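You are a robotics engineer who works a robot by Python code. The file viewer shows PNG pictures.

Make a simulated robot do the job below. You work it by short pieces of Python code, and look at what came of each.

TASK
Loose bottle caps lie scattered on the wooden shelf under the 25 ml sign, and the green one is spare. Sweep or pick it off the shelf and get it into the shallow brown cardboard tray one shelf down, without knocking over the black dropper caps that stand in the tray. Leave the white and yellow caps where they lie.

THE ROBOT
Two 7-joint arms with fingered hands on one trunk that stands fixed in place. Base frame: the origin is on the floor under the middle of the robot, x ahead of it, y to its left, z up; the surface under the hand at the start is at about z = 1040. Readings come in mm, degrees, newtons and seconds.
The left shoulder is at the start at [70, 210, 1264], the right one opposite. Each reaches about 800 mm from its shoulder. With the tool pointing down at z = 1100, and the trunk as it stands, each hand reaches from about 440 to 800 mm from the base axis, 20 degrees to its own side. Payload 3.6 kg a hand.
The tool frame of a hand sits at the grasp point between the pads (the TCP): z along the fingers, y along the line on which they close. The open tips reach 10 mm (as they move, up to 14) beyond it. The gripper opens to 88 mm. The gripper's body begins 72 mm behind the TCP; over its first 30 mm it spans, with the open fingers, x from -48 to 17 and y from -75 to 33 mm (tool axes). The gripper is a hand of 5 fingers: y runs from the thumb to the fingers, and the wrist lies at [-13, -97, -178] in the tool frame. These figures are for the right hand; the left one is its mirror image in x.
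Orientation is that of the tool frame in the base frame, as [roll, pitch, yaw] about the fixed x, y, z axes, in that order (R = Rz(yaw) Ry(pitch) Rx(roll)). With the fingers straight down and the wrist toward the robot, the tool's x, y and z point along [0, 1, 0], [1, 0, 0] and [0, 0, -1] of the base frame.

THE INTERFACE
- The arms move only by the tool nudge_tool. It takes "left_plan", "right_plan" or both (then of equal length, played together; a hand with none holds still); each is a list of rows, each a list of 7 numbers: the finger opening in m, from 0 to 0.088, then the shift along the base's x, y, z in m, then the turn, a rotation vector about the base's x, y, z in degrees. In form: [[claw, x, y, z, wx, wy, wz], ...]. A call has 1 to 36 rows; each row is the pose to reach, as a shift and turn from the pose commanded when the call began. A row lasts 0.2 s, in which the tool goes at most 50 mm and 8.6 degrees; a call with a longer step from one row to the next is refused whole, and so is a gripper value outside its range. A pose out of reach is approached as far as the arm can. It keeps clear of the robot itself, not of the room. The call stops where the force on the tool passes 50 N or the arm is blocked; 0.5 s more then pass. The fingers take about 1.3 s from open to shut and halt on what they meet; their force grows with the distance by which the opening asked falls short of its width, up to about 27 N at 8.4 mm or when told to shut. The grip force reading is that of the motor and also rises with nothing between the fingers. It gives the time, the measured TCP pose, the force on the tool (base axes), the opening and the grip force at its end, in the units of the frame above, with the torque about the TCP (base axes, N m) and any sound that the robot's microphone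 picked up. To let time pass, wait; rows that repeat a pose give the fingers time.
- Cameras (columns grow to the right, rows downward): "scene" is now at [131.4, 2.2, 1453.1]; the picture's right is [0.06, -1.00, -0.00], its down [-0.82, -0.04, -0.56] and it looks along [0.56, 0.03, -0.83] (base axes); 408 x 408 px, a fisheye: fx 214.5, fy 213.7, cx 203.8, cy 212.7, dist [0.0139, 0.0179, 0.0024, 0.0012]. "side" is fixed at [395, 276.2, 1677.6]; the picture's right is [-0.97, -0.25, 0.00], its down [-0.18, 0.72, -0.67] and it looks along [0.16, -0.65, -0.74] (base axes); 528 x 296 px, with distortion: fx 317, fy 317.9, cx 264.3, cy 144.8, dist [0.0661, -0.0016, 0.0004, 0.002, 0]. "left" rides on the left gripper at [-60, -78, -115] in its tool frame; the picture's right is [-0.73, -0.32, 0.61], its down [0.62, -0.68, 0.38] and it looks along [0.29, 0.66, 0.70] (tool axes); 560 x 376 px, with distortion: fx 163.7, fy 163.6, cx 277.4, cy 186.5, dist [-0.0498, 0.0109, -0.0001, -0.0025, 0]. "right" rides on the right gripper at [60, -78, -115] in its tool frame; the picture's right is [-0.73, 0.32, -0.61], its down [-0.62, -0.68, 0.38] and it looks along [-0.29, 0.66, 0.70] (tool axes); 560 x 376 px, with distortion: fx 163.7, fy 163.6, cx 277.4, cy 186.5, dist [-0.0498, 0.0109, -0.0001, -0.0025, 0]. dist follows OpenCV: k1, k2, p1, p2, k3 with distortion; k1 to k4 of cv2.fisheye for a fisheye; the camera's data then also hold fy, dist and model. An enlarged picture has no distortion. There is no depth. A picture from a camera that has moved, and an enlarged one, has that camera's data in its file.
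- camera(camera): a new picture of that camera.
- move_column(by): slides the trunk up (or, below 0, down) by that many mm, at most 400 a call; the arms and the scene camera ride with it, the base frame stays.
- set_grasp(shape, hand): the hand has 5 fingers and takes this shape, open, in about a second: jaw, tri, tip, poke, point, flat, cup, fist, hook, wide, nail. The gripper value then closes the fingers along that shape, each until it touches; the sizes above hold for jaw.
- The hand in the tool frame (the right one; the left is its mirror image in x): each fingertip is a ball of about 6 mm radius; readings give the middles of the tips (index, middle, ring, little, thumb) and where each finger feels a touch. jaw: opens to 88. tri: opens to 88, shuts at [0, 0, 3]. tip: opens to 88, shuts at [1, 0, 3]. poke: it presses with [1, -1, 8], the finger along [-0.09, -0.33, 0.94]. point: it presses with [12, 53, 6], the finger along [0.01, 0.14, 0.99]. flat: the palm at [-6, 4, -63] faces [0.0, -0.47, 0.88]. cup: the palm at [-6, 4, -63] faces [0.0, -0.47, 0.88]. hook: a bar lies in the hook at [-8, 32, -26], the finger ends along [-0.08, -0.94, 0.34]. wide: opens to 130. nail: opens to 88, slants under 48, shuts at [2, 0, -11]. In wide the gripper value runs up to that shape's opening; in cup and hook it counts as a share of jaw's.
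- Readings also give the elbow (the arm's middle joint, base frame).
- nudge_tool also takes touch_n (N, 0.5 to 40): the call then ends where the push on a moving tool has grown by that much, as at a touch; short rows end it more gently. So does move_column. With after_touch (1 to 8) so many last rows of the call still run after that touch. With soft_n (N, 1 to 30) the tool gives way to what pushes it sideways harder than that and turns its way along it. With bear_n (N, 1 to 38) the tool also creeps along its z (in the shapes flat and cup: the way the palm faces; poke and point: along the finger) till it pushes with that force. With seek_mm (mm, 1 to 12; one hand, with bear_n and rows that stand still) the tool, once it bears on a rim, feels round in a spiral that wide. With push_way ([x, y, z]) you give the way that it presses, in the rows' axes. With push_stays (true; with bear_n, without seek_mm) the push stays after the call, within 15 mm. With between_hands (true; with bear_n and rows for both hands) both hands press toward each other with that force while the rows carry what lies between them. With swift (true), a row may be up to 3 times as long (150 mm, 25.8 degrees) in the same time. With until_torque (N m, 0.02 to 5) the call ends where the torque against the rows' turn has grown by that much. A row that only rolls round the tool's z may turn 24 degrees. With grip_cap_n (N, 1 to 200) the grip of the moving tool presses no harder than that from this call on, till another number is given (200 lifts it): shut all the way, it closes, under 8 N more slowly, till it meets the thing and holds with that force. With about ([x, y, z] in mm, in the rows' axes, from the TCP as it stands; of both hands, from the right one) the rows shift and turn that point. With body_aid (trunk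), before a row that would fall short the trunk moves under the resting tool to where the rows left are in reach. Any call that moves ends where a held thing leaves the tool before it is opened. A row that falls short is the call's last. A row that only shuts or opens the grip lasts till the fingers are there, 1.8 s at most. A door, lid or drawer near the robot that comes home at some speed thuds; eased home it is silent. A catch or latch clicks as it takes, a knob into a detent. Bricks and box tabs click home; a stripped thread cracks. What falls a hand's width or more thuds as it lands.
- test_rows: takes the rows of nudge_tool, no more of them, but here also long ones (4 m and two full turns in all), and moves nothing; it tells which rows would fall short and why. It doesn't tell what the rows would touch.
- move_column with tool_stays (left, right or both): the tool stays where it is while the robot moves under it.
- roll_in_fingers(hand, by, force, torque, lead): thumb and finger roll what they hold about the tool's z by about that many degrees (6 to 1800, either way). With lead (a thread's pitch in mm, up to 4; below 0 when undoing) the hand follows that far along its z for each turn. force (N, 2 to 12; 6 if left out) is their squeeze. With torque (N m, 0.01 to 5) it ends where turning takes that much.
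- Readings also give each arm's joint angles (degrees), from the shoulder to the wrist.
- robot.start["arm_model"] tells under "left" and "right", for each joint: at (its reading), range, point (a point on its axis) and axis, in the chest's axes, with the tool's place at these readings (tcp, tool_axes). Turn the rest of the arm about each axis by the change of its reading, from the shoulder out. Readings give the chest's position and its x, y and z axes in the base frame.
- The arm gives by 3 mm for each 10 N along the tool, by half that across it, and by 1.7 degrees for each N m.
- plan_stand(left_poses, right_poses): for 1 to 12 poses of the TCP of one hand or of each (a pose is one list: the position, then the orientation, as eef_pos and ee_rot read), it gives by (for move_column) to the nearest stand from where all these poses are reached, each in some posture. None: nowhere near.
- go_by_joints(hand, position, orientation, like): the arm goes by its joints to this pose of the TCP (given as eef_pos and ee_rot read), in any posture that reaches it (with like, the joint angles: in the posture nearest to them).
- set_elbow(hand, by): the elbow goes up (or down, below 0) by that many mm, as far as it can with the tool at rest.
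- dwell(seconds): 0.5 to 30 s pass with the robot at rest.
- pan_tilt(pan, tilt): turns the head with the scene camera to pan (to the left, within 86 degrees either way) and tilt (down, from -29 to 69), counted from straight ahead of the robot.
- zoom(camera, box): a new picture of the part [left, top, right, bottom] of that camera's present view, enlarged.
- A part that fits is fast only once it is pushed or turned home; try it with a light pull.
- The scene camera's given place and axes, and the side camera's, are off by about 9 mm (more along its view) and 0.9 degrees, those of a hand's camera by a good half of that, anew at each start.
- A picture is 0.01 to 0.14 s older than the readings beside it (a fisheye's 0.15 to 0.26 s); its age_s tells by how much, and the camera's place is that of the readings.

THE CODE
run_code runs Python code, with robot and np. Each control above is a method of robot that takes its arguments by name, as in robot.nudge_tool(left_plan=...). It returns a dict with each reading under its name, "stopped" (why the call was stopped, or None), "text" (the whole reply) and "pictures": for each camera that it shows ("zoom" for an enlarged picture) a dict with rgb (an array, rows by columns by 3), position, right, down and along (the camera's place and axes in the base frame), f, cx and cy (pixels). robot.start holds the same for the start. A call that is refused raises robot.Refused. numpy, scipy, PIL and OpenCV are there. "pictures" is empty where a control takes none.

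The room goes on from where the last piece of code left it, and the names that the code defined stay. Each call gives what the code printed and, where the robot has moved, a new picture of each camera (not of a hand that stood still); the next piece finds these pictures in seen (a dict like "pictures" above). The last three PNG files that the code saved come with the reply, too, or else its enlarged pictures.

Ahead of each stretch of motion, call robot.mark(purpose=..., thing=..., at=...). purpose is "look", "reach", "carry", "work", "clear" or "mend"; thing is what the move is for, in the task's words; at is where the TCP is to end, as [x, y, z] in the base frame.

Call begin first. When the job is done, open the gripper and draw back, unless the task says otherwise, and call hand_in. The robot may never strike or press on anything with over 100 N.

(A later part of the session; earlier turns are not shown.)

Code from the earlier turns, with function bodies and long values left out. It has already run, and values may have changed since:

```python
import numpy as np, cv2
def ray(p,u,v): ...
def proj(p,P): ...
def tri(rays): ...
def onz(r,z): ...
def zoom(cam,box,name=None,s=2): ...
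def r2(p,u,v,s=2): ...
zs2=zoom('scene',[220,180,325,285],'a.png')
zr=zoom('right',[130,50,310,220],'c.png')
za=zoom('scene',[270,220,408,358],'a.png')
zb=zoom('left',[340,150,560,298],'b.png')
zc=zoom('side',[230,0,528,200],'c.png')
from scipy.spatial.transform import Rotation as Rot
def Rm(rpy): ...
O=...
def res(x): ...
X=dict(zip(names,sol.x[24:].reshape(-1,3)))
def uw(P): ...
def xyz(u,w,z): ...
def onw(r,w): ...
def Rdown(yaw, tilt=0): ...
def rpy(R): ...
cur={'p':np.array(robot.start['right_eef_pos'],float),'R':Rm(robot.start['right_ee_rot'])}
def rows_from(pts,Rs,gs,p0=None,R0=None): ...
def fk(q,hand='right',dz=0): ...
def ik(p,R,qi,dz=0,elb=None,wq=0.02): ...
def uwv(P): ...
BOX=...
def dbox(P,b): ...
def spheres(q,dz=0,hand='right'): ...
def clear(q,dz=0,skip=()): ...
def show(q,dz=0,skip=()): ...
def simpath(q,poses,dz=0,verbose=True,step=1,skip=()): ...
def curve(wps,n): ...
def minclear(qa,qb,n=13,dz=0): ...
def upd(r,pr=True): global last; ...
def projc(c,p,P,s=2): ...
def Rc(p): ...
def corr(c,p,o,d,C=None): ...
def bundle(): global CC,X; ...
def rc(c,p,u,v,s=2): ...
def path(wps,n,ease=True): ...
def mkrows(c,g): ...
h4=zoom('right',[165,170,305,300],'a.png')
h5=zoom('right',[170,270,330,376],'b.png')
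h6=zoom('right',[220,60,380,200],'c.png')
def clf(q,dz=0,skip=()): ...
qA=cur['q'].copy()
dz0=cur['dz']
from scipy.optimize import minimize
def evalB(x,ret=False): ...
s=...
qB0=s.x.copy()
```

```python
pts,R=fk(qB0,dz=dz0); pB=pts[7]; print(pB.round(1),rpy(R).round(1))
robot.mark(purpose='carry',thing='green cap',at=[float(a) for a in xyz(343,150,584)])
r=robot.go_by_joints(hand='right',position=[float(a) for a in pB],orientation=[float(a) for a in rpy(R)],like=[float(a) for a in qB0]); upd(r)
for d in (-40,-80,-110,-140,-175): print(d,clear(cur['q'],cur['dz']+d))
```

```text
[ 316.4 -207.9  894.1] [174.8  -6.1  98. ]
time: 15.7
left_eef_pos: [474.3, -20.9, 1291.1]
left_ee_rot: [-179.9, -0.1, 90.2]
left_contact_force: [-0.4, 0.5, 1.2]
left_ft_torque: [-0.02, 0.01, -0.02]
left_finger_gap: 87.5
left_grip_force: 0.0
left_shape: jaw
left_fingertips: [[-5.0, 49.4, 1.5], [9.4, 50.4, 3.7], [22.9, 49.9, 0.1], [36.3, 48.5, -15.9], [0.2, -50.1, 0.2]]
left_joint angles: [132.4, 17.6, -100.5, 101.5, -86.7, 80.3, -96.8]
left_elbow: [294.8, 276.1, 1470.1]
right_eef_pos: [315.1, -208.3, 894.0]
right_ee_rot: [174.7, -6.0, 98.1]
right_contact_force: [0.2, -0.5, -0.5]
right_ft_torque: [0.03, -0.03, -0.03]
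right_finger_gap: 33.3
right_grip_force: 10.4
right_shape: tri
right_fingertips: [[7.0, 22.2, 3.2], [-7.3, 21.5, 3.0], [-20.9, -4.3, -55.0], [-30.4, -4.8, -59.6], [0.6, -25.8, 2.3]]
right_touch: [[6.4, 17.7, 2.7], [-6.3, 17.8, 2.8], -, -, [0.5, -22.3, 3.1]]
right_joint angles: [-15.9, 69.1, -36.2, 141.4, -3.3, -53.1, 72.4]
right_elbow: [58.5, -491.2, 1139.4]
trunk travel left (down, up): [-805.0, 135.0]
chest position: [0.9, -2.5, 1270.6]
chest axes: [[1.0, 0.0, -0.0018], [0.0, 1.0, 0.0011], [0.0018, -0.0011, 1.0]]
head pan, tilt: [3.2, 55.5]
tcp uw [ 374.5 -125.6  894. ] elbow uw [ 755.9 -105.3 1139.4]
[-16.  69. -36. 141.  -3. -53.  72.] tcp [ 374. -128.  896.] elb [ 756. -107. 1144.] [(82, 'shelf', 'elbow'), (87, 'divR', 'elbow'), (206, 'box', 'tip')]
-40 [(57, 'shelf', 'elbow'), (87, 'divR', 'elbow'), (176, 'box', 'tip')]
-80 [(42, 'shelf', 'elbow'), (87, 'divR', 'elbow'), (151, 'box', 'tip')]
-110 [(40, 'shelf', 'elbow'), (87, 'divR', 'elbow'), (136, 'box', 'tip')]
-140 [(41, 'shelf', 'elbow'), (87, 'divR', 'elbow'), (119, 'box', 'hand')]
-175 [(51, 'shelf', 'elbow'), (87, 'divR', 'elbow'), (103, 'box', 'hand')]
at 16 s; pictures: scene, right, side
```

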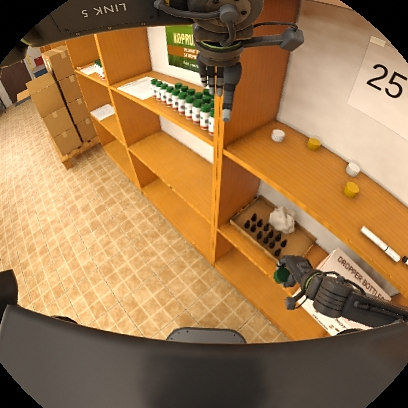

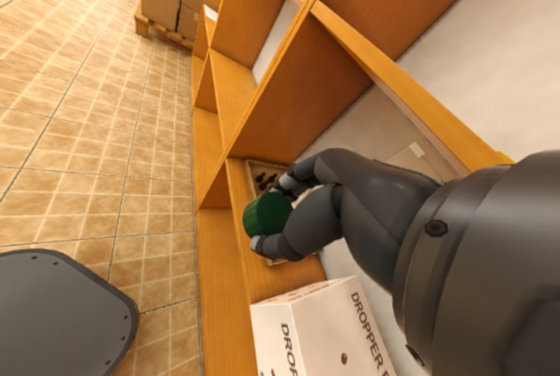

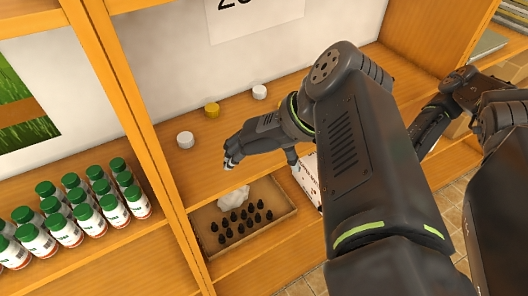

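```python
print('left tips',uwv(np.array(last['left_fingertips'])@Rm(last['left_ee_rot']).T+np.array(last['left_eef_pos'])).round(0))
r=robot.move_column(by=-175); upd(r)
```

```text
left tips [[  98. -109. 1290.]
 [  87. -118. 1287.]
 [  78. -128. 1291.]
 [  69. -139. 1307.]
 [ 165. -182. 1291.]]
time: 18.6
left_eef_pos: [473.4, -20.5, 1115.3]
left_ee_rot: [-179.9, -0.1, 90.2]
left_contact_force: [0.4, -0.2, 0.2]
left_ft_torque: [0.0, 0.0, 0.02]
left_finger_gap: 87.5
left_grip_force: 0.1
left_shape: jaw
left_fingertips: [[-5.0, 49.4, 1.5], [9.4, 50.4, 3.7], [22.9, 49.9, 0.1], [36.3, 48.5, -15.9], [0.2, -50.1, 0.2]]
left_joint angles: [132.3, 17.7, -100.4, 101.6, -86.8, 80.4, -96.7]
left_elbow: [294.1, 277.6, 1290.3]
right_eef_pos: [315.3, -207.7, 721.1]
right_ee_rot: [174.8, -6.1, 98.1]
right_contact_force: [-0.4, 0.0, 0.2]
right_ft_torque: [-0.01, 0.0, 0.0]
right_finger_gap: 33.3
right_grip_force: 9.4
right_shape: tri
right_fingertips: [[7.0, 22.2, 3.2], [-7.3, 21.5, 3.0], [-20.9, -4.3, -55.0], [-30.4, -4.8, -59.6], [0.3, -25.6, 3.5]]
right_touch: [[7.1, 17.9, 2.6], [-6.4, 17.0, 3.0], -, -, [1.8, -22.5, 2.7]]
right_joint angles: [-16.2, 69.2, -35.9, 141.4, -3.1, -52.9, 72.4]
right_elbow: [59.4, -491.9, 967.4]
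trunk travel left (down, up): [-630.0, 310.0]
chest position: [1.3, -2.3, 1095.4]
chest axes: [[1.0, 0.0, -0.0017], [0.0, 1.0, 0.001], [0.0017, -0.001, 1.0]]
head pan, tilt: [3.2, 55.5]
tcp uw [ 373.9 -125.9  721.1] elbow uw [ 755.7 -104.2  967.4]
[-16.  69. -36. 141.  -3. -53.  72.] tcp [ 374. -128.  721.] elb [ 756. -107.  969.] [(51, 'shelf', 'elbow'), (86, 'divR', 'elbow'), (102, 'box', 'hand')]
at 19 s; pictures: scene, right, left, side
```

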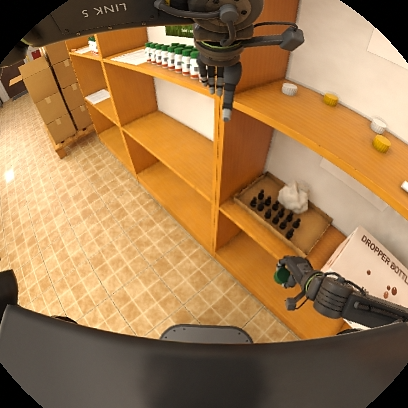

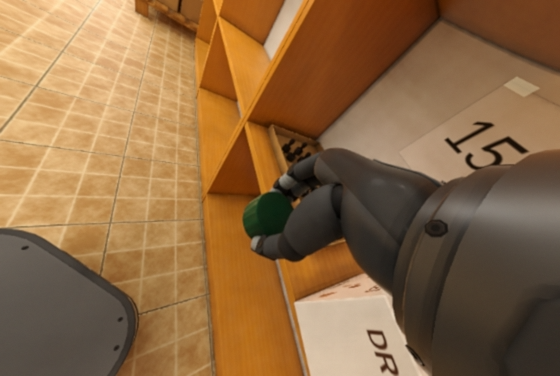

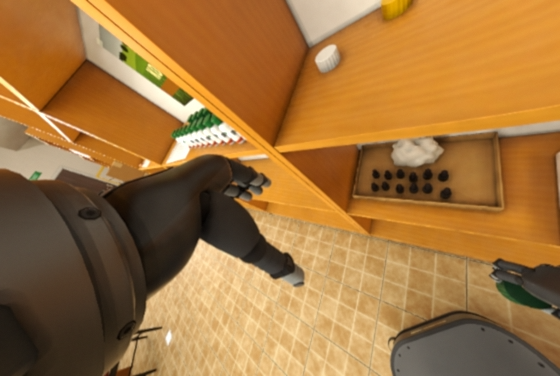

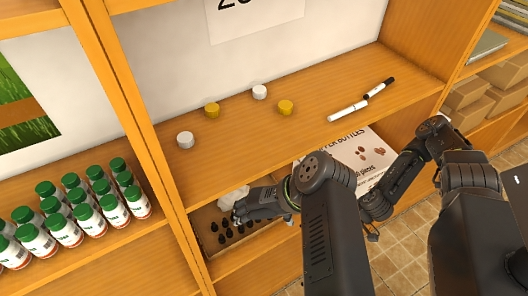

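```python
from scipy.spatial.transform import Slerp
def mk(wps,R1,n,g,ease=True,rotend=1.0):
    c=path(wps,n,ease); t=np.linspace(0,1,n+1)[1:]
    s=0.45*t+0.55*(1-np.cos(np.pi*t))/2 if ease else t
    sl=Slerp([0,1],Rot.from_matrix([cur['R'],R1])); Rs=sl(np.clip(s/rotend,0,1)).as_matrix()
    ps=[xyz(*x[:3]) for x in c]; gs=[g]*n if np.isscalar(g) else g
    return rows_from(ps,Rs,gs),list(zip(ps,Rs))
u0=uw(cur['p'])
rows,poses=mk([u0,[356,-20,680],[346,80,655],[344,125,642]],Rdown(50),11,0.0)
print(robot.test_rows(right_plan=rows)['text'])
qC=simpath(cur['q'],poses,dz=cur['dz'],skip=('tip',))
l1=zoom('left',[345,115,525,235],'a.png')
```

```text
every row is in reach
right fingertips at the last pose, as now bent (base frame): [[536.0, -374.0, 637.0], [526.0, -384.0, 637.0], [498.0, -379.0, 695.0], [490.0, -386.0, 699.0], [494.0, -348.0, 637.0]]
0 [-14.  68. -35. 139.  -1. -53.  72.] tcp [ 371. -114.  715.] elb [ 752. -107.  964.] [(53, 'shelf', 'elbow'), (89, 'divR', 'elbow'), (92, 'box', 'hand')]
0 [-12.  66. -35. 136.   1. -55.  72.] tcp [368. -96. 708.] elb [ 747. -108.  954.] [(59, 'shelf', 'elbow'), (81, 'box', 'hand'), (94, 'divR', 'elbow')]
0 [-10.  64. -35. 132.   3. -57.  72.] tcp [364. -73. 699.] elb [ 740. -109.  943.] [(66, 'box', 'hand'), (66, 'shelf', 'elbow'), (100, 'divR', 'elbow')]
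0 [ -7.  61. -34. 128.   5. -59.  72.] tcp [360. -47. 689.] elb [ 730. -110.  930.] [(52, 'box', 'hand'), (74, 'shelf', 'elbow'), (109, 'divR', 'elbow')]
0 [ -3.  58. -34. 122.   7. -61.  72.] tcp [356. -18. 680.] elb [ 716. -109.  917.] [(44, 'box', 'hand'), (82, 'shelf', 'elbow'), (119, 'divR', 'elbow')]
0 [  1.  55. -33. 117.   8. -63.  72.] tcp [352.  12. 671.] elb [ 701. -108.  906.] [(45, 'box', 'hand'), (89, 'shelf', 'elbow'), (129, 'low', 'hand')]
0 [  4.  52. -33. 111.   9. -65.  72.] tcp [349.  42. 664.] elb [ 684. -106.  896.] [(50, 'box', 'hand'), (95, 'shelf', 'elbow'), (122, 'low', 'hand')]
0 [  8.  49. -33. 104.  10. -67.  72.] tcp [347.  70. 658.] elb [ 666. -103.  887.] [(55, 'box', 'hand'), (100, 'shelf', 'elbow'), (115, 'low', 'hand')]
0 [ 11.  46. -33.  98.  10. -68.  72.] tcp [345.  93. 651.] elb [ 650. -100.  881.] [(59, 'box', 'hand'), (103, 'shelf', 'elbow'), (109, 'low', 'hand')]
0 [ 14.  44. -33.  93.  10. -68.  72.] tcp [344. 112. 646.] elb [635. -97. 878.] [(58, 'box', 'fore'), (104, 'low', 'hand'), (105, 'shelf', 'elbow')]
0 [ 16.  43. -32.  89.   9. -68.  72.] tcp [344. 125. 642.] elb [624. -95. 875.] [(57, 'box', 'fore'), (100, 'low', 'hand'), (105, 'shelf', 'elbow')]
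at 19 s; pictures: scene, side, a.png
```

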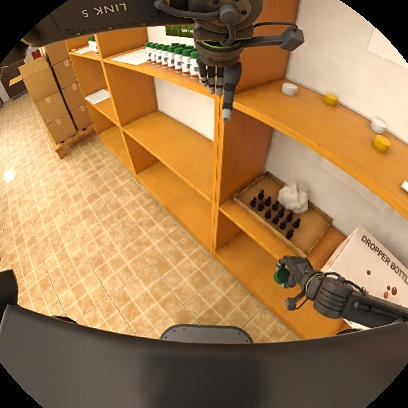

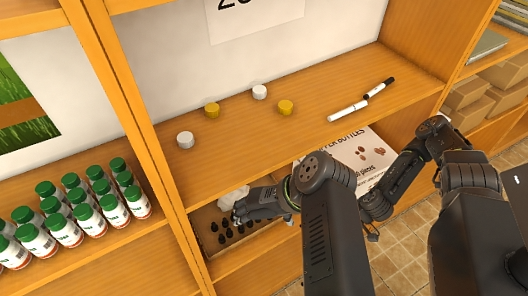

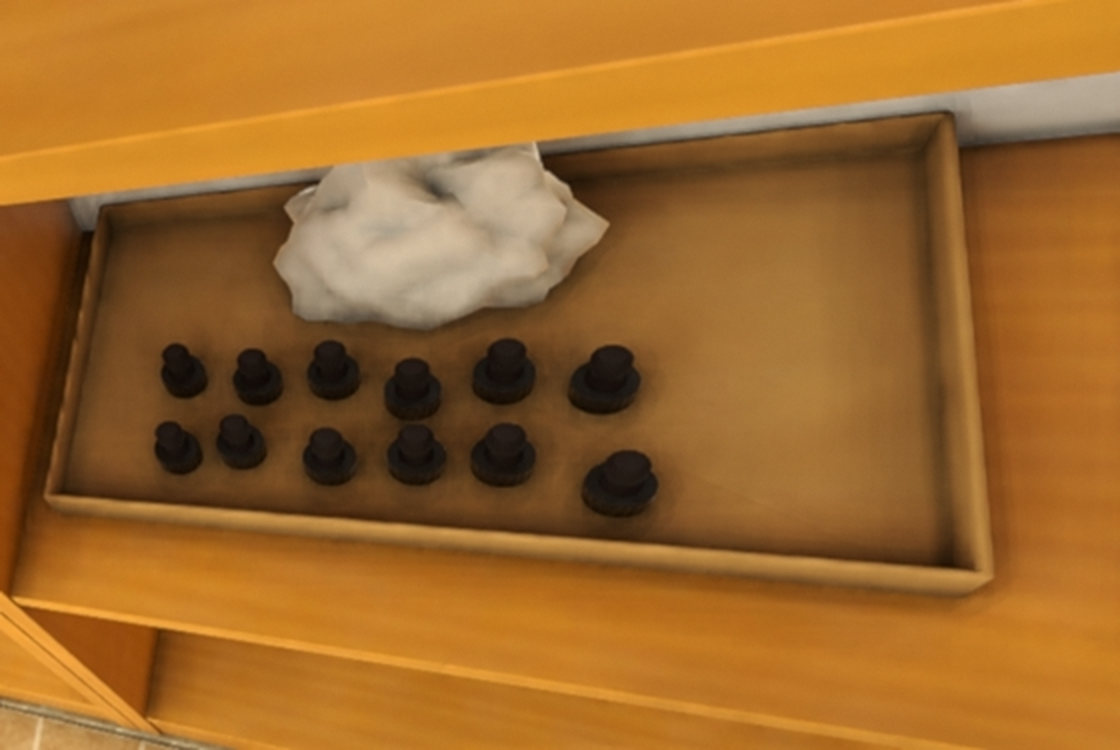

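```python
rows,poses=mk([u0,[356,-20,682],[346,90,656],[343,150,638]],Rdown(48),12,0.0)
t=robot.test_rows(right_plan=rows)['text']; print(t)
assert t.startswith('every row')
r=robot.nudge_tool(right_plan=rows); upd(r)
h7=zoom('right',[130,90,370,340],'a.png')
l2=zoom('left',[400,110,560,230],'b.png')
c3=zoom('scene',[260,170,400,310],'c.png')
```

```text
every row is in reach
right fingertips at the last pose, as now bent (base frame): [[554.0, -392.0, 633.0], [543.0, -402.0, 633.0], [516.0, -395.0, 691.0], [508.0, -402.0, 695.0], [513.0, -365.0, 633.0]]
time: 22.2
left_eef_pos: [473.6, -20.9, 1114.9]
left_ee_rot: [-179.9, -0.1, 90.2]
left_contact_force: [-0.5, 0.0, 0.8]
left_ft_torque: [0.0, 0.01, 0.03]
left_finger_gap: 87.5
left_grip_force: 0.1
left_shape: jaw
left_fingertips: [[-5.0, 49.4, 1.5], [9.4, 50.4, 3.7], [22.9, 49.9, 0.1], [36.3, 48.5, -15.9], [0.2, -50.1, 0.2]]
left_joint angles: [132.5, 17.6, -100.2, 101.4, -86.6, 80.6, -96.9]
left_elbow: [295.9, 275.9, 1291.5]
right_eef_pos: [532.2, -381.9, 636.8]
right_ee_rot: [-180.0, 0.0, 48.0]
right_contact_force: [-0.1, 0.2, -0.7]
right_ft_torque: [0.0, 0.0, 0.03]
right_finger_gap: 33.5
right_grip_force: 9.6
right_shape: tri
right_fingertips: [[7.0, 22.2, 3.2], [-7.3, 21.5, 3.0], [-20.9, -4.3, -55.0], [-30.4, -4.8, -59.6], [0.3, -25.6, 3.5]]
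right_touch: [[7.3, 18.1, 3.1], [-5.8, 17.7, 3.8], -, -, [0.7, -22.4, 2.7]]
right_joint angles: [19.0, 40.8, -31.7, 83.8, 9.6, -66.9, 70.6]
right_elbow: [172.2, -400.7, 871.5]
right joints allow a turn about the tool's z of: [20.0, -60.0]
trunk travel left (down, up): [-630.0, 310.0]
chest position: [3.6, -0.4, 1092.9]
chest axes: [[1.0, 0.0, -0.0025], [0.0, 1.0, 0.001], [0.0025, -0.001, 1.0]]
head pan, tilt: [3.2, 55.5]
tcp uw [342.4 150.5 636.8] elbow uw [611.4 -89.6 871.5]
[ 19.  41. -32.  84.  10. -67.  71.] tcp [342. 147. 638.] elb [610. -92. 872.] [(54, 'box', 'fore'), (58, 'low', 'tip'), (103, 'wall', 'tip')]
at 22 s; pictures: scene, right, side, a.png, b.png, c.png
```

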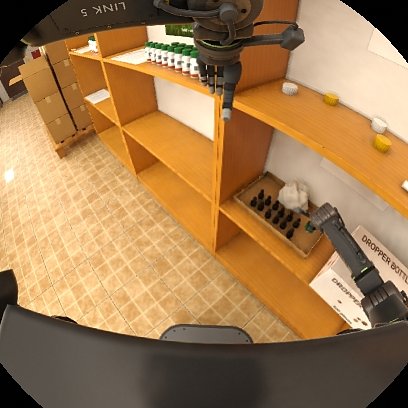

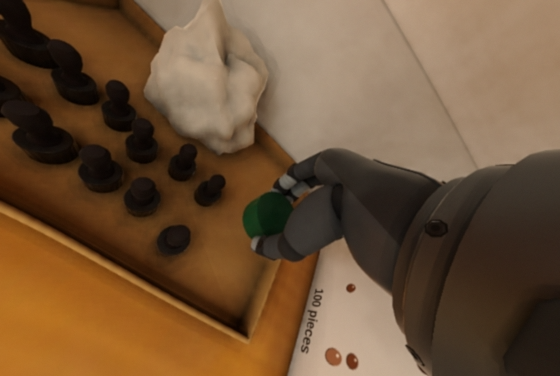

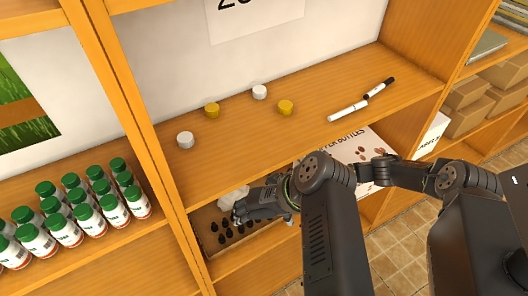

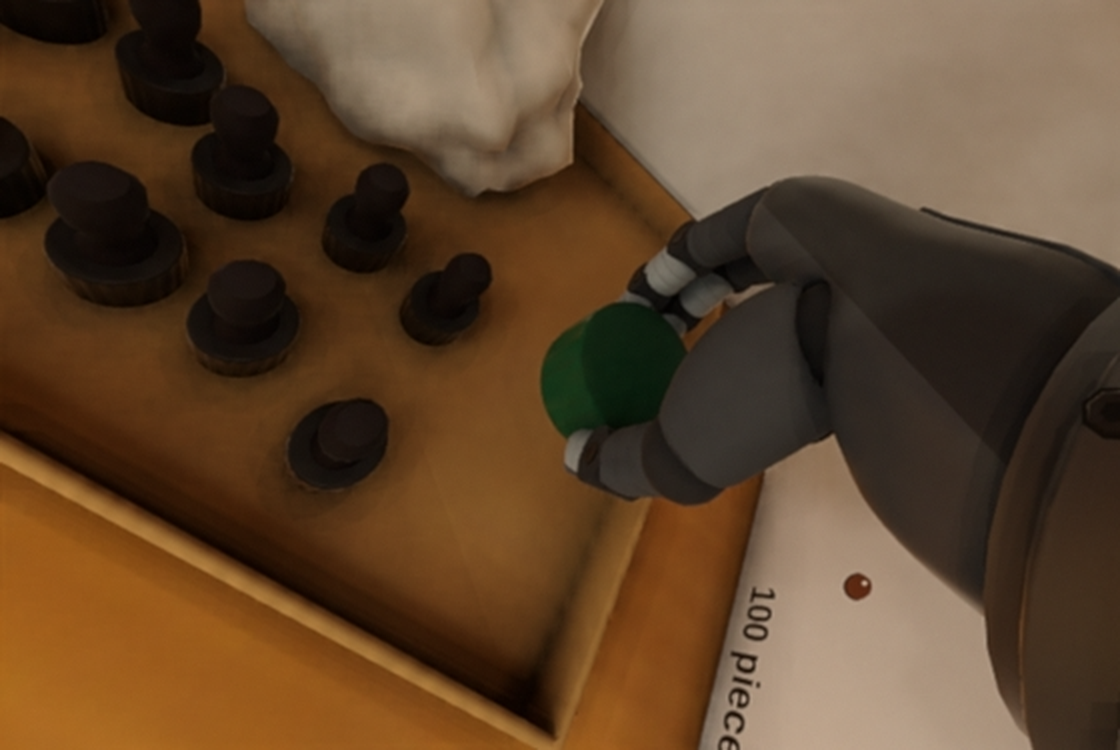

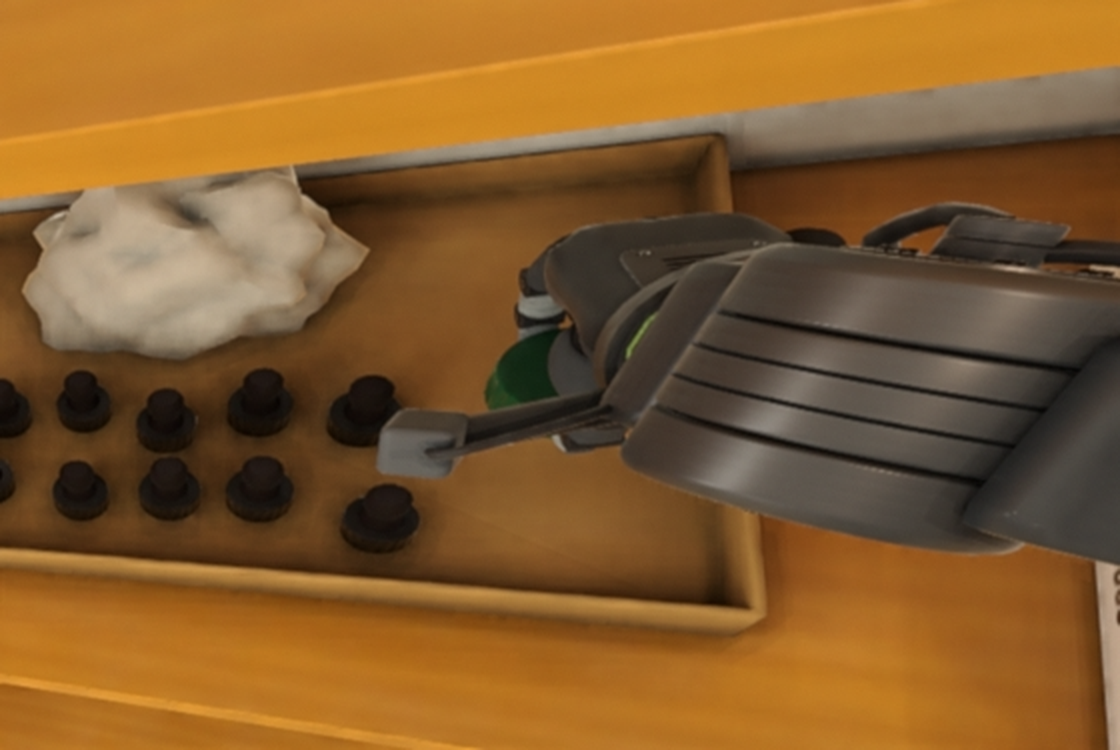

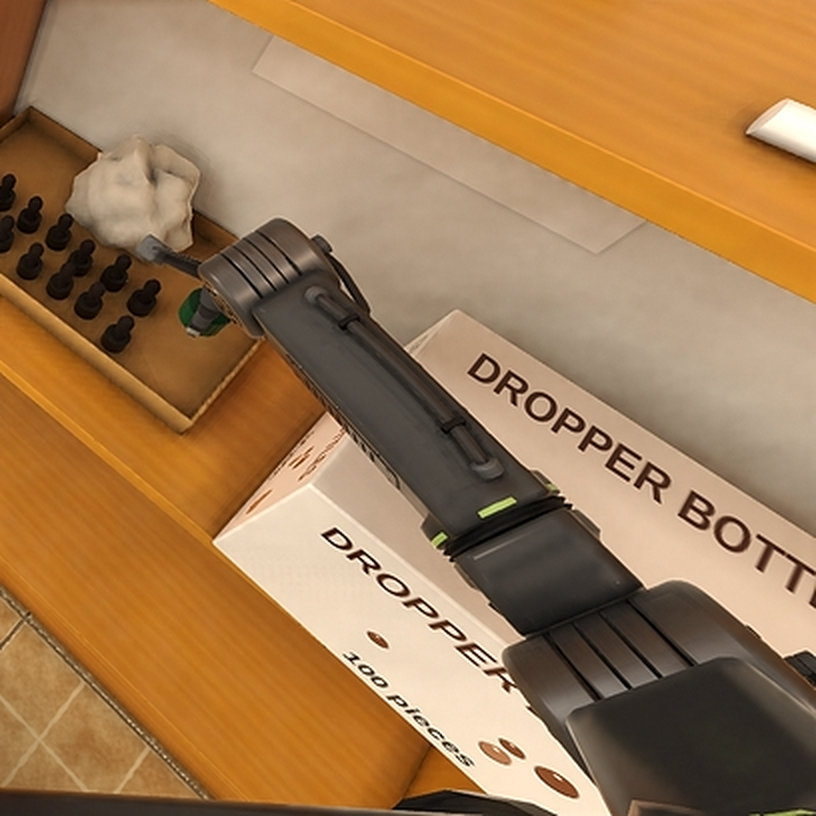

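```python
O['dropF6']+=[('right',h7,357,426)]
O['dropB6']+=[('right',h7,468,273)]
O['trayFR']+=[('right',h7,558,742),('scene',c3,190,422),('left',l2,762,612)]
O['boxFLt']+=[('scene',c3,311,484)]
O['boxFLb']+=[('scene',c3,214,541)]
O['boxBLt']+=[('scene',c3,458,311)]
bundle()
print('inner floor corner',[uw(onz(rc('right',h7,537,700),z)) for z in (565,570,575,580)])
print('rim right',uw(onz(rc('right',h7,645,510),X['trayFR'][2])))
for w_ in (150,170):
    simpath(cur['q'],[(xyz(343,w_,z),Rdown(48)) for z in (620,600,584)],dz=cur['dz'],skip=('tip',))
```

```text
cost 28.70561512029452 tipoff 1.2568748726070114
scene [ 3.46  5.35  3.29  0.76 -0.17  0.67]
side [-3.92 -1.73 -8.16 -0.69 -0.16  0.28]
left [ 0.83 -1.76 -1.53  0.22  0.03 -0.86]
right [ 2.91  0.16  0.95 -0.   -0.02  0.39]
green [ 695.6 -263.7 1061.2] [ 143.2  181.5 1061.2]
white [ 747.3 -222.6 1061.1] [  77.5  188.7 1061.1]
yellow [ 717.9 -349.7 1061.4] [ 187.9  258.3 1061.4]
white2 [ 605.1 -463.  1061.4] [ 347.7  259.4 1061.4]
yellow2 [ 513.9 -412.3 1059. ] [ 376.8  159.2 1059. ]
corner [ 882.8 -247.  1039.2] [  -1.5  301.5 1039.2]
fcorner [ 668.8  -33.1 1039.3] [  -0.1   -1.1 1039.3]
trayFL [700.4 -94.7 587.1] [ 20.8  64.9 587.1]
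trayFR [ 434.6 -360.6  587. ] [396.8  66.6 587. ]
dropF6 [ 534.2 -311.8  607.1] [291.7 102.1 607.1]
dropB6 [ 579.3 -347.6  608.1] [284.8 159.3 608.1]
dropF1 [ 680.  -176.   609.4] [ 92.5 108.2 609.4]
dropB1 [ 721.6 -212.7  609.4] [ 88.9 163.6 609.4]
boxFLb [ 328.2 -361.5  569.8] [473.   -7.6 569.8]
boxFLt [ 326.7 -359.5  732.3] [472.7 -10.1 732.3]
sign [ 720.1 -412.3 1225.3] [ 230.3  304.3 1225.3]
pen [ 381.4 -397.4 1048.2] [ 460.4   55.4 1048.2]
trayBR [ 604.6 -532.9  579.5] [397.3 308.7 579.5]
trayBL [ 873.4 -263.2  582. ] [ 16.5 306.3 582. ]
boxBLt [ 488.  -543.2  720.1] [487.3 233.9 720.1]
lowF [661.6 -35.  568.5] [  6.4  -4.9 568.5]
inner floor corner [array([397.6,  73.4, 565. ]), array([394.8,  73.3, 570. ]), array([391.9,  73.3, 575. ]), array([389.1,  73.1, 580. ])]
rim right [397.9 139.6 587. ]
0 [ 19.  39. -32.  80.   9. -64.  71.] tcp [343. 150. 620.] elb [604. -94. 868.] [(42, 'box', 'fore'), (78, 'low', 'hand'), (105, 'wall', 'hand')]
0 [ 20.  38. -33.  75.   7. -61.  71.] tcp [343. 150. 600.] elb [596. -98. 863.] [(29, 'box', 'fore'), (58, 'low', 'hand'), (105, 'wall', 'hand')]
0 [ 20.  36. -34.  72.   6. -58.  72.] tcp [343. 150. 584.] elb [ 589. -101.  859.] [(18, 'box', 'fore'), (42, 'low', 'hand'), (105, 'wall', 'hand')]
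0 [ 22.  39. -32.  75.  10. -62.  68.] tcp [343. 170. 620.] elb [593. -88. 872.] [(44, 'box', 'fore'), (78, 'low', 'hand'), (85, 'wall', 'hand')]
0 [ 22.  37. -33.  70.   9. -58.  69.] tcp [343. 170. 600.] elb [585. -92. 867.] [(31, 'box', 'fore'), (58, 'low', 'hand'), (85, 'wall', 'hand')]
0 [ 23.  35. -34.  66.   7. -55.  69.] tcp [343. 170. 584.] elb [578. -95. 863.] [(21, 'box', 'fore'), (42, 'low', 'hand'), (85, 'wall', 'hand')]
at 22 s; pictures: none, as the robot has not moved
```

```python
BOX['low']=([0,-5,540],[865,300,560])
for yaw in (48,40,32):
  for w_ in (175,195):
    print(yaw,w_,end=' ')
    q=simpath(cur['q'],[(xyz(343,150+(w_-150)*a,637-63*b),Rdown(48+(yaw-48)*a)) for a,b in ((.4,.15),(.8,.4),(1,.6),(1,1))],dz=cur['dz'],verbose=False); show(q,cur['dz'],('tip',))
print('paper tip',uw(tri([rc('left',l1,608,225),rc('scene',zs2,537,262)])[0]),uw(onz(rc('right',h7,572,165),590)),uw(onz(rc('right',h7,478,194),580)))
```

```text
48 175 [ 24.  34. -34.  62.   7. -53.  69.] tcp [343. 175. 574.] elb [569. -95. 862.] [(16, 'box', 'fore'), (44, 'low', 'hand'), (80, 'wall', 'hand')]
48 195 [ 27.  33. -34.  56.   9. -49.  65.] tcp [343. 195. 574.] elb [554. -88. 868.] [(20, 'box', 'fore'), (44, 'low', 'hand'), (60, 'wall', 'hand')]
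40 175 [ 25.  32. -33.  60.   4. -58.  75.] tcp [343. 175. 574.] elb [556. -97. 859.] [(22, 'box', 'fore'), (44, 'low', 'hand'), (82, 'wall', 'hand')]
40 195 [ 29.  30. -33.  54.   5. -54.  73.] tcp [343. 195. 574.] elb [542. -90. 866.] [(27, 'box', 'fore'), (44, 'low', 'hand'), (62, 'wall', 'hand')]
32 175 [ 27.  29. -32.  58.   1. -62.  81.] tcp [343. 175. 574.] elb [542. -99. 858.] [(27, 'box', 'fore'), (44, 'low', 'hand'), (84, 'wall', 'hand')]
32 195 [ 30.  28. -33.  51.   2. -59.  79.] tcp [343. 195. 574.] elb [526. -91. 866.] [(34, 'box', 'fore'), (44, 'low', 'hand'), (64, 'wall', 'hand')]
paper tip [266.9  84.7 867.8] [283.7 258.  590. ] [263.2 211.1 580. ]
at 22 s; pictures: none, as the robot has not moved
```

```python
u0=uw(cur['p'])
steps=[(.2,633),(.45,627),(.7,619),(.9,610),(1,601),(1,594),(1,589),(1,585),(1,582),(1,579),(1,576),(1,573),(1,570),(1,567),(1,564),(1,561)]
ps=[xyz(u0[0]+(343-u0[0])*a,u0[1]+(190-u0[1])*a,z) for a,z in steps]; Rs=[Rdown(48-13*a) for a,z in steps]
rows=rows_from(ps,Rs,[0.0]*len(ps))
t=robot.test_rows(right_plan=rows)['text']; print(t)
assert t.startswith('every row')
robot.mark(purpose='carry',thing='green cap',at=[float(a) for a in xyz(343,190,576)])
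r=robot.nudge_tool(right_plan=rows,touch_n=2.5); upd(r)
h8=zoom('right',[130,90,370,340],'a.png')
l3=zoom('left',[400,110,560,230],'b.png')
c4=zoom('scene',[260,170,400,310],'c.png')
```

```text
every row is in reach
right fingertips at the last pose, as now bent (base frame): [[578.0, -425.0, 557.0], [566.0, -432.0, 557.0], [540.0, -419.0, 615.0], [532.0, -424.0, 619.0], [545.0, -389.0, 557.0]]
time: 26.6
left_eef_pos: [473.6, -20.6, 1114.8]
left_ee_rot: [-179.9, -0.1, 90.2]
left_contact_force: [0.5, 0.0, -0.9]
left_ft_torque: [0.04, -0.03, 0.04]
left_finger_gap: 87.5
left_grip_force: 0.1
left_shape: jaw
left_fingertips: [[-5.0, 49.4, 1.5], [9.4, 50.4, 3.7], [22.9, 49.9, 0.1], [36.3, 48.5, -15.9], [0.2, -50.1, 0.2]]
left_joint angles: [132.5, 17.6, -100.3, 101.4, -86.6, 80.6, -96.8]
left_elbow: [295.9, 275.9, 1291.5]
right_eef_pos: [559.9, -410.8, 577.1]
right_ee_rot: [179.9, 0.0, 34.9]
right_contact_force: [0.0, 0.3, 1.9]
right_ft_torque: [0.04, -0.01, -0.03]
right_finger_gap: 33.4
right_grip_force: 10.2
right_shape: tri
right_fingertips: [[6.9, 22.7, 4.4], [-7.3, 21.5, 3.0], [-20.9, -4.3, -55.0], [-30.4, -4.8, -59.6], [3.4, -26.1, 3.5]]
right_touch: [[5.7, 19.1, 4.0], [-5.8, 18.0, 2.9], -, -, [2.1, -21.8, 2.8]]
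right_joint angles: [27.7, 29.5, -31.5, 56.0, 2.0, -59.1, 77.3]
right_elbow: [218.6, -348.7, 863.8]
right joints allow a turn about the tool's z of: [40.0, -50.0]
trunk travel left (down, up): [-629.0, 311.0]
chest position: [3.6, -0.1, 1092.9]
chest axes: [[1.0, 0.0, -0.0025], [0.0, 1.0, 0.0007], [0.0025, -0.0007, 1.0]]
head pan, tilt: [3.2, 55.5]
stopped in row 13 (right hand): the force on the tool changed by as much as was asked; the commanded pose now lies on the row's line, as far along as the tool got
tcp uw [343.1 190.5 577.1] elbow uw [541.8 -93.8 863.8]
[ 28.  30. -32.  56.   2. -59.  77.] tcp [343. 188. 578.] elb [541. -94. 862.] [(10, 'low', 'tip'), (30, 'box', 'fore'), (64, 'wall', 'tip')]
at 27 s; pictures: scene, right, side, a.png, b.png, c.png
```

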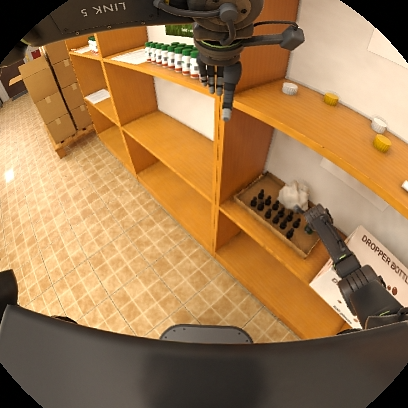

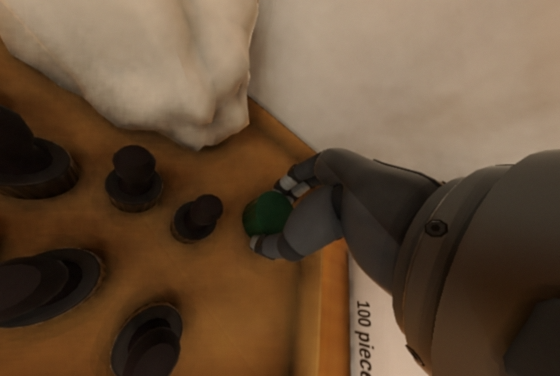

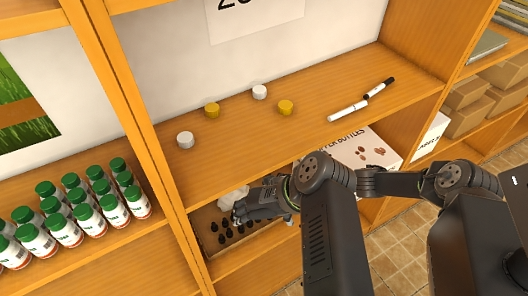

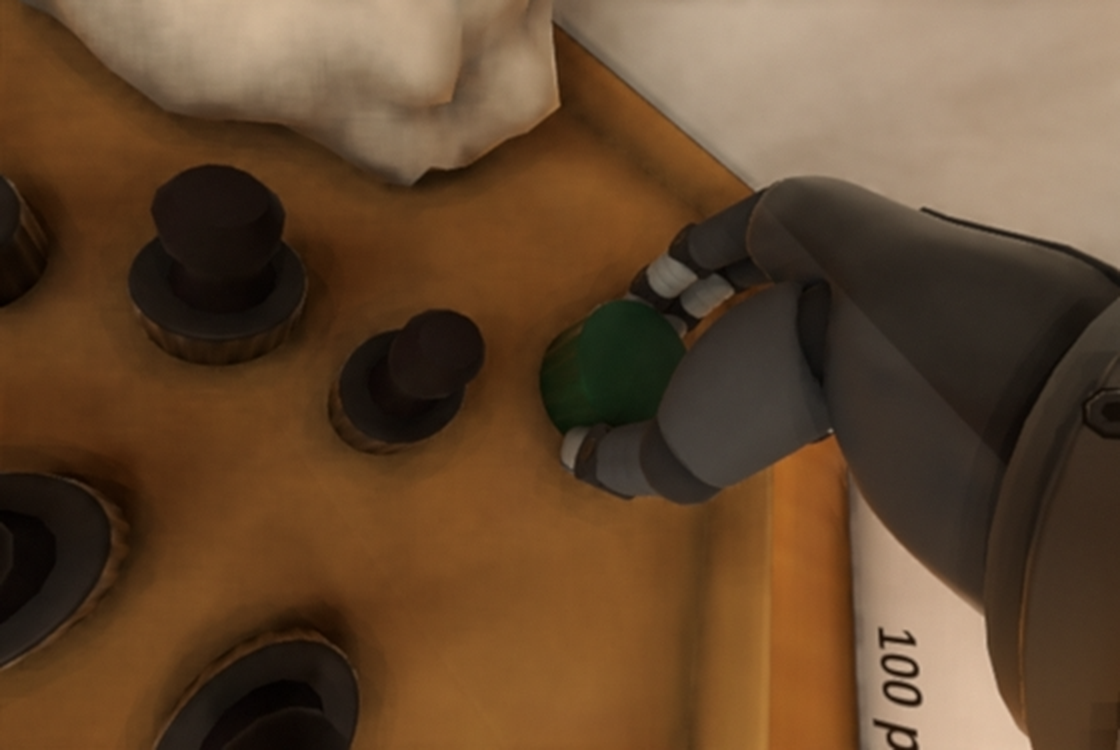

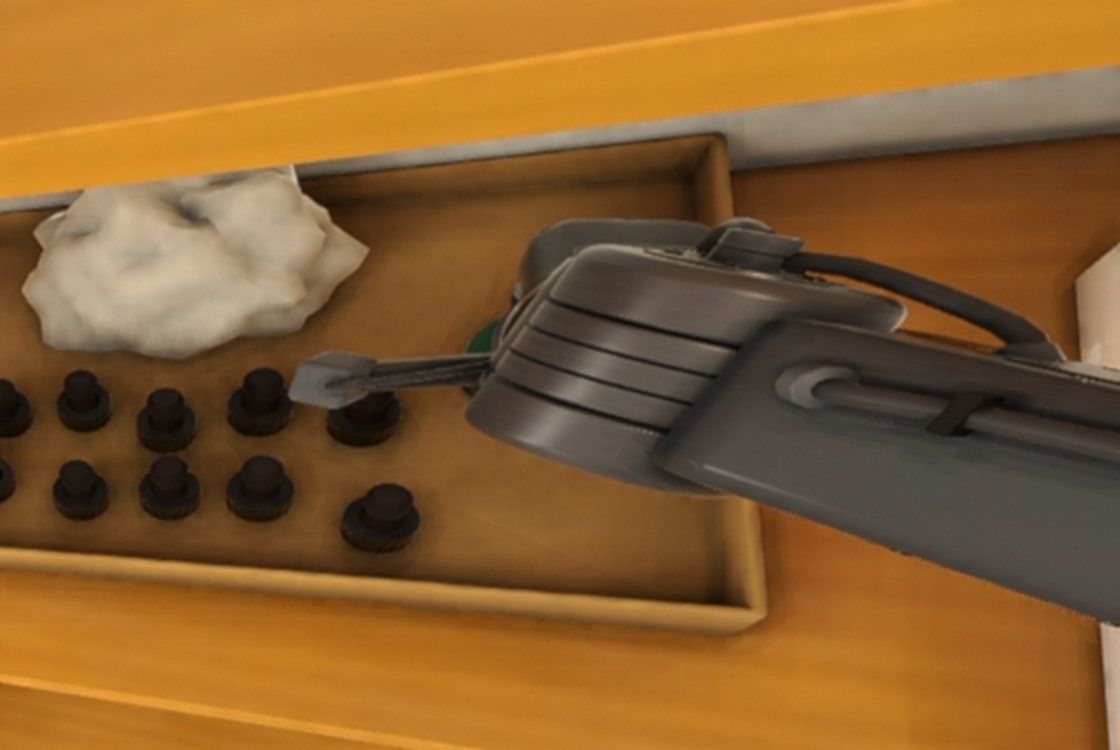

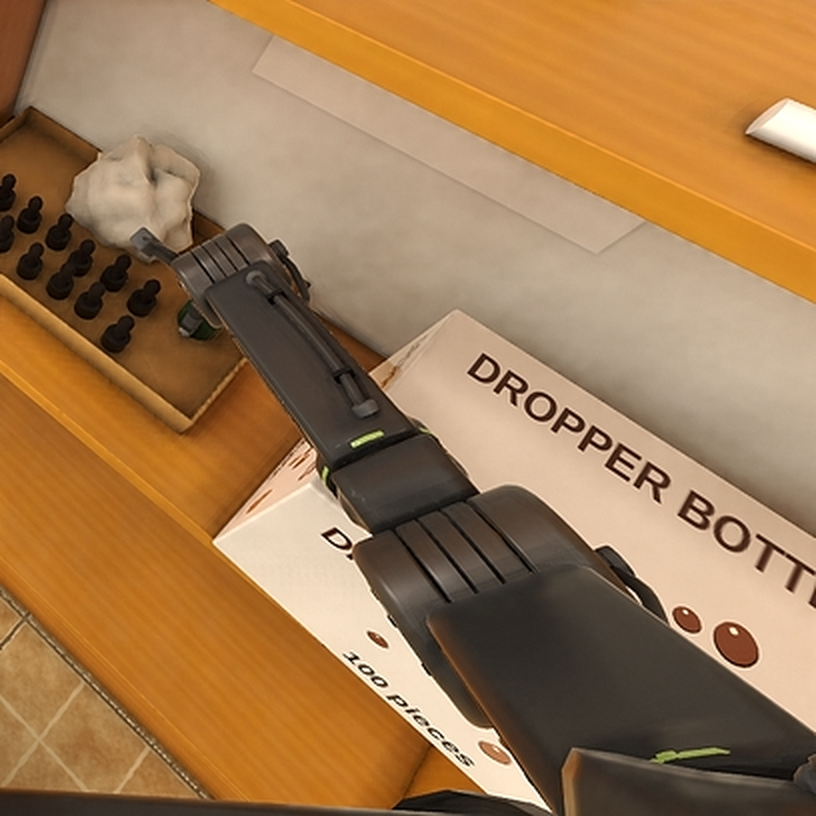

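```python
u0=uw(cur['p'])
c=path([[u0[0],u0[1],u0[2],35],[343,189,615,36],[344,150,652,45],[348,70,664,60],[356,-20,682,78],[364,-85,695,88]],13)
gs=[0.062]*3+list(np.linspace(0.064,0.088,10))
rows=[[0.062,0,0,0,0,0,0]]+mkrows(c,gs)
print(c.round(0))
simpath(cur['q'],[(xyz(*x[:3]),Rdown(x[3])) for x in c],dz=cur['dz'],step=2,skip=('tip',))
t=robot.test_rows(right_plan=rows)['text']; print(t)
```

```text
[[343. 190. 593.  35.]
 [343. 189. 611.  36.]
 [343. 181. 631.  38.]
 [344. 156. 650.  44.]
 [345. 128. 657.  49.]
 [347.  94. 661.  56.]
 [349.  60. 666.  62.]
 [351.  28. 672.  69.]
 [354.  -2. 678.  75.]
 [357. -29. 684.  80.]
 [360. -53. 689.  83.]
 [362. -71. 692.  86.]
 [364. -85. 695.  88.]]
0 [ 28.  31. -31.  59.   3. -62.  76.] tcp [343. 190. 592.] elb [547. -91. 864.] [(37, 'box', 'fore'), (63, 'low', 'hand'), (68, 'wall', 'hand')]
0 [ 25.  36. -30.  72.   7. -68.  73.] tcp [343. 180. 631.] elb [575. -87. 869.] [(55, 'box', 'fore'), (77, 'wall', 'hand'), (101, 'low', 'hand')]
0 [ 16.  43. -30.  92.  10. -71.  71.] tcp [345. 128. 657.] elb [626. -94. 875.] [(64, 'box', 'hand'), (105, 'shelf', 'elbow'), (127, 'low', 'hand')]
0 [  7.  49. -32. 108.  11. -70.  69.] tcp [349.  60. 666.] elb [ 669. -103.  886.] [(56, 'box', 'hand'), (102, 'shelf', 'elbow'), (136, 'low', 'hand')]
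0 [  1.  55. -34. 120.  10. -67.  67.] tcp [354.  -2. 678.] elb [ 701. -106.  905.] [(50, 'box', 'hand'), (89, 'shelf', 'elbow'), (130, 'divR', 'elbow')]
0 [ -3.  58. -36. 129.   8. -66.  66.] tcp [360. -52. 688.] elb [ 718. -109.  917.] [(62, 'box', 'hand'), (82, 'shelf', 'elbow'), (118, 'divR', 'elbow')]
0 [ -6.  60. -37. 134.   5. -67.  66.] tcp [364. -85. 695.] elb [ 726. -112.  921.] [(80, 'box', 'hand'), (82, 'shelf', 'elbow'), (113, 'divR', 'elbow')]
every row is in reach
right fingertips at the last pose, as now bent (base frame): [[373.0, -224.0, 690.0], [372.0, -237.0, 691.0], [346.0, -251.0, 749.0], [345.0, -261.0, 753.0], [325.0, -227.0, 691.0]]
at 27 s; pictures: scene, side
```

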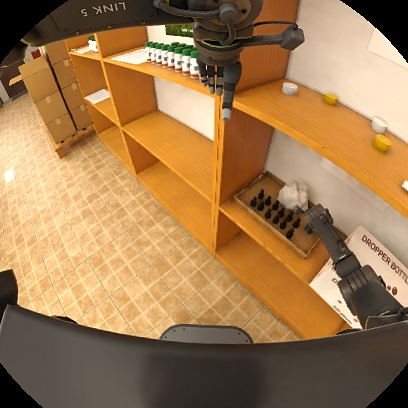

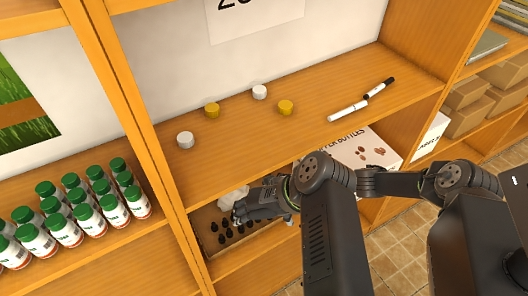

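```python
robot.mark(purpose='clear',thing='green cap',at=[float(a) for a in xyz(364,-85,695)])
r=robot.nudge_tool(right_plan=rows); upd(r)
l4=zoom('left',[345,115,525,235],'a.png')
c5=zoom('scene',[225,160,365,300],'b.png')
s5=zoom('side',[150,60,420,210],'c.png')
```

```text
time: 31.0
left_eef_pos: [473.6, -20.9, 1114.8]
left_ee_rot: [-179.9, -0.1, 90.2]
left_contact_force: [-0.9, 0.8, -0.1]
left_ft_torque: [0.04, 0.0, 0.02]
left_finger_gap: 87.5
left_grip_force: 0.0
left_shape: jaw
left_fingertips: [[-5.0, 49.4, 1.5], [9.4, 50.4, 3.7], [22.9, 49.9, 0.1], [36.3, 48.5, -15.9], [0.2, -50.1, 0.2]]
left_joint angles: [132.4, 17.6, -100.3, 101.3, -86.6, 80.6, -96.9]
left_elbow: [295.9, 275.9, 1291.5]
right_eef_pos: [352.0, -230.7, 694.5]
right_ee_rot: [179.9, -0.1, 88.0]
right_contact_force: [-0.4, -0.4, 0.7]
right_ft_torque: [-0.01, 0.02, 0.02]
right_finger_gap: 85.0
right_grip_force: 0.0
right_shape: tri
right_fingertips: [[7.1, 48.7, 2.5], [-6.3, 49.9, 4.2], [-21.2, -5.4, -46.1], [-30.4, -6.7, -51.9], [0.0, -50.1, 0.8]]
right_joint angles: [-7.5, 58.5, -35.9, 133.8, 4.3, -66.8, 64.8]
right_elbow: [71.1, -466.6, 918.7]
right joints allow a turn about the tool's z of: [10.0, -280.0]
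trunk travel left (down, up): [-629.0, 311.0]
chest position: [2.0, -1.1, 1094.0]
chest axes: [[1.0, 0.0, -0.0019], [0.0, 1.0, 0.001], [0.0019, -0.001, 1.0]]
head pan, tilt: [3.2, 55.5]
tcp uw [364.  -83.8 694.5] elbow uw [ 729.6 -113.9  918.7]
[ -8.  58. -36. 134.   4. -67.  65.] tcp [364. -86. 695.] elb [ 727. -118.  918.] [(81, 'box', 'hand'), (88, 'shelf', 'elbow'), (115, 'divR', 'elbow')]
at 31 s; pictures: scene, right, side, a.png, b.png, c.png
```

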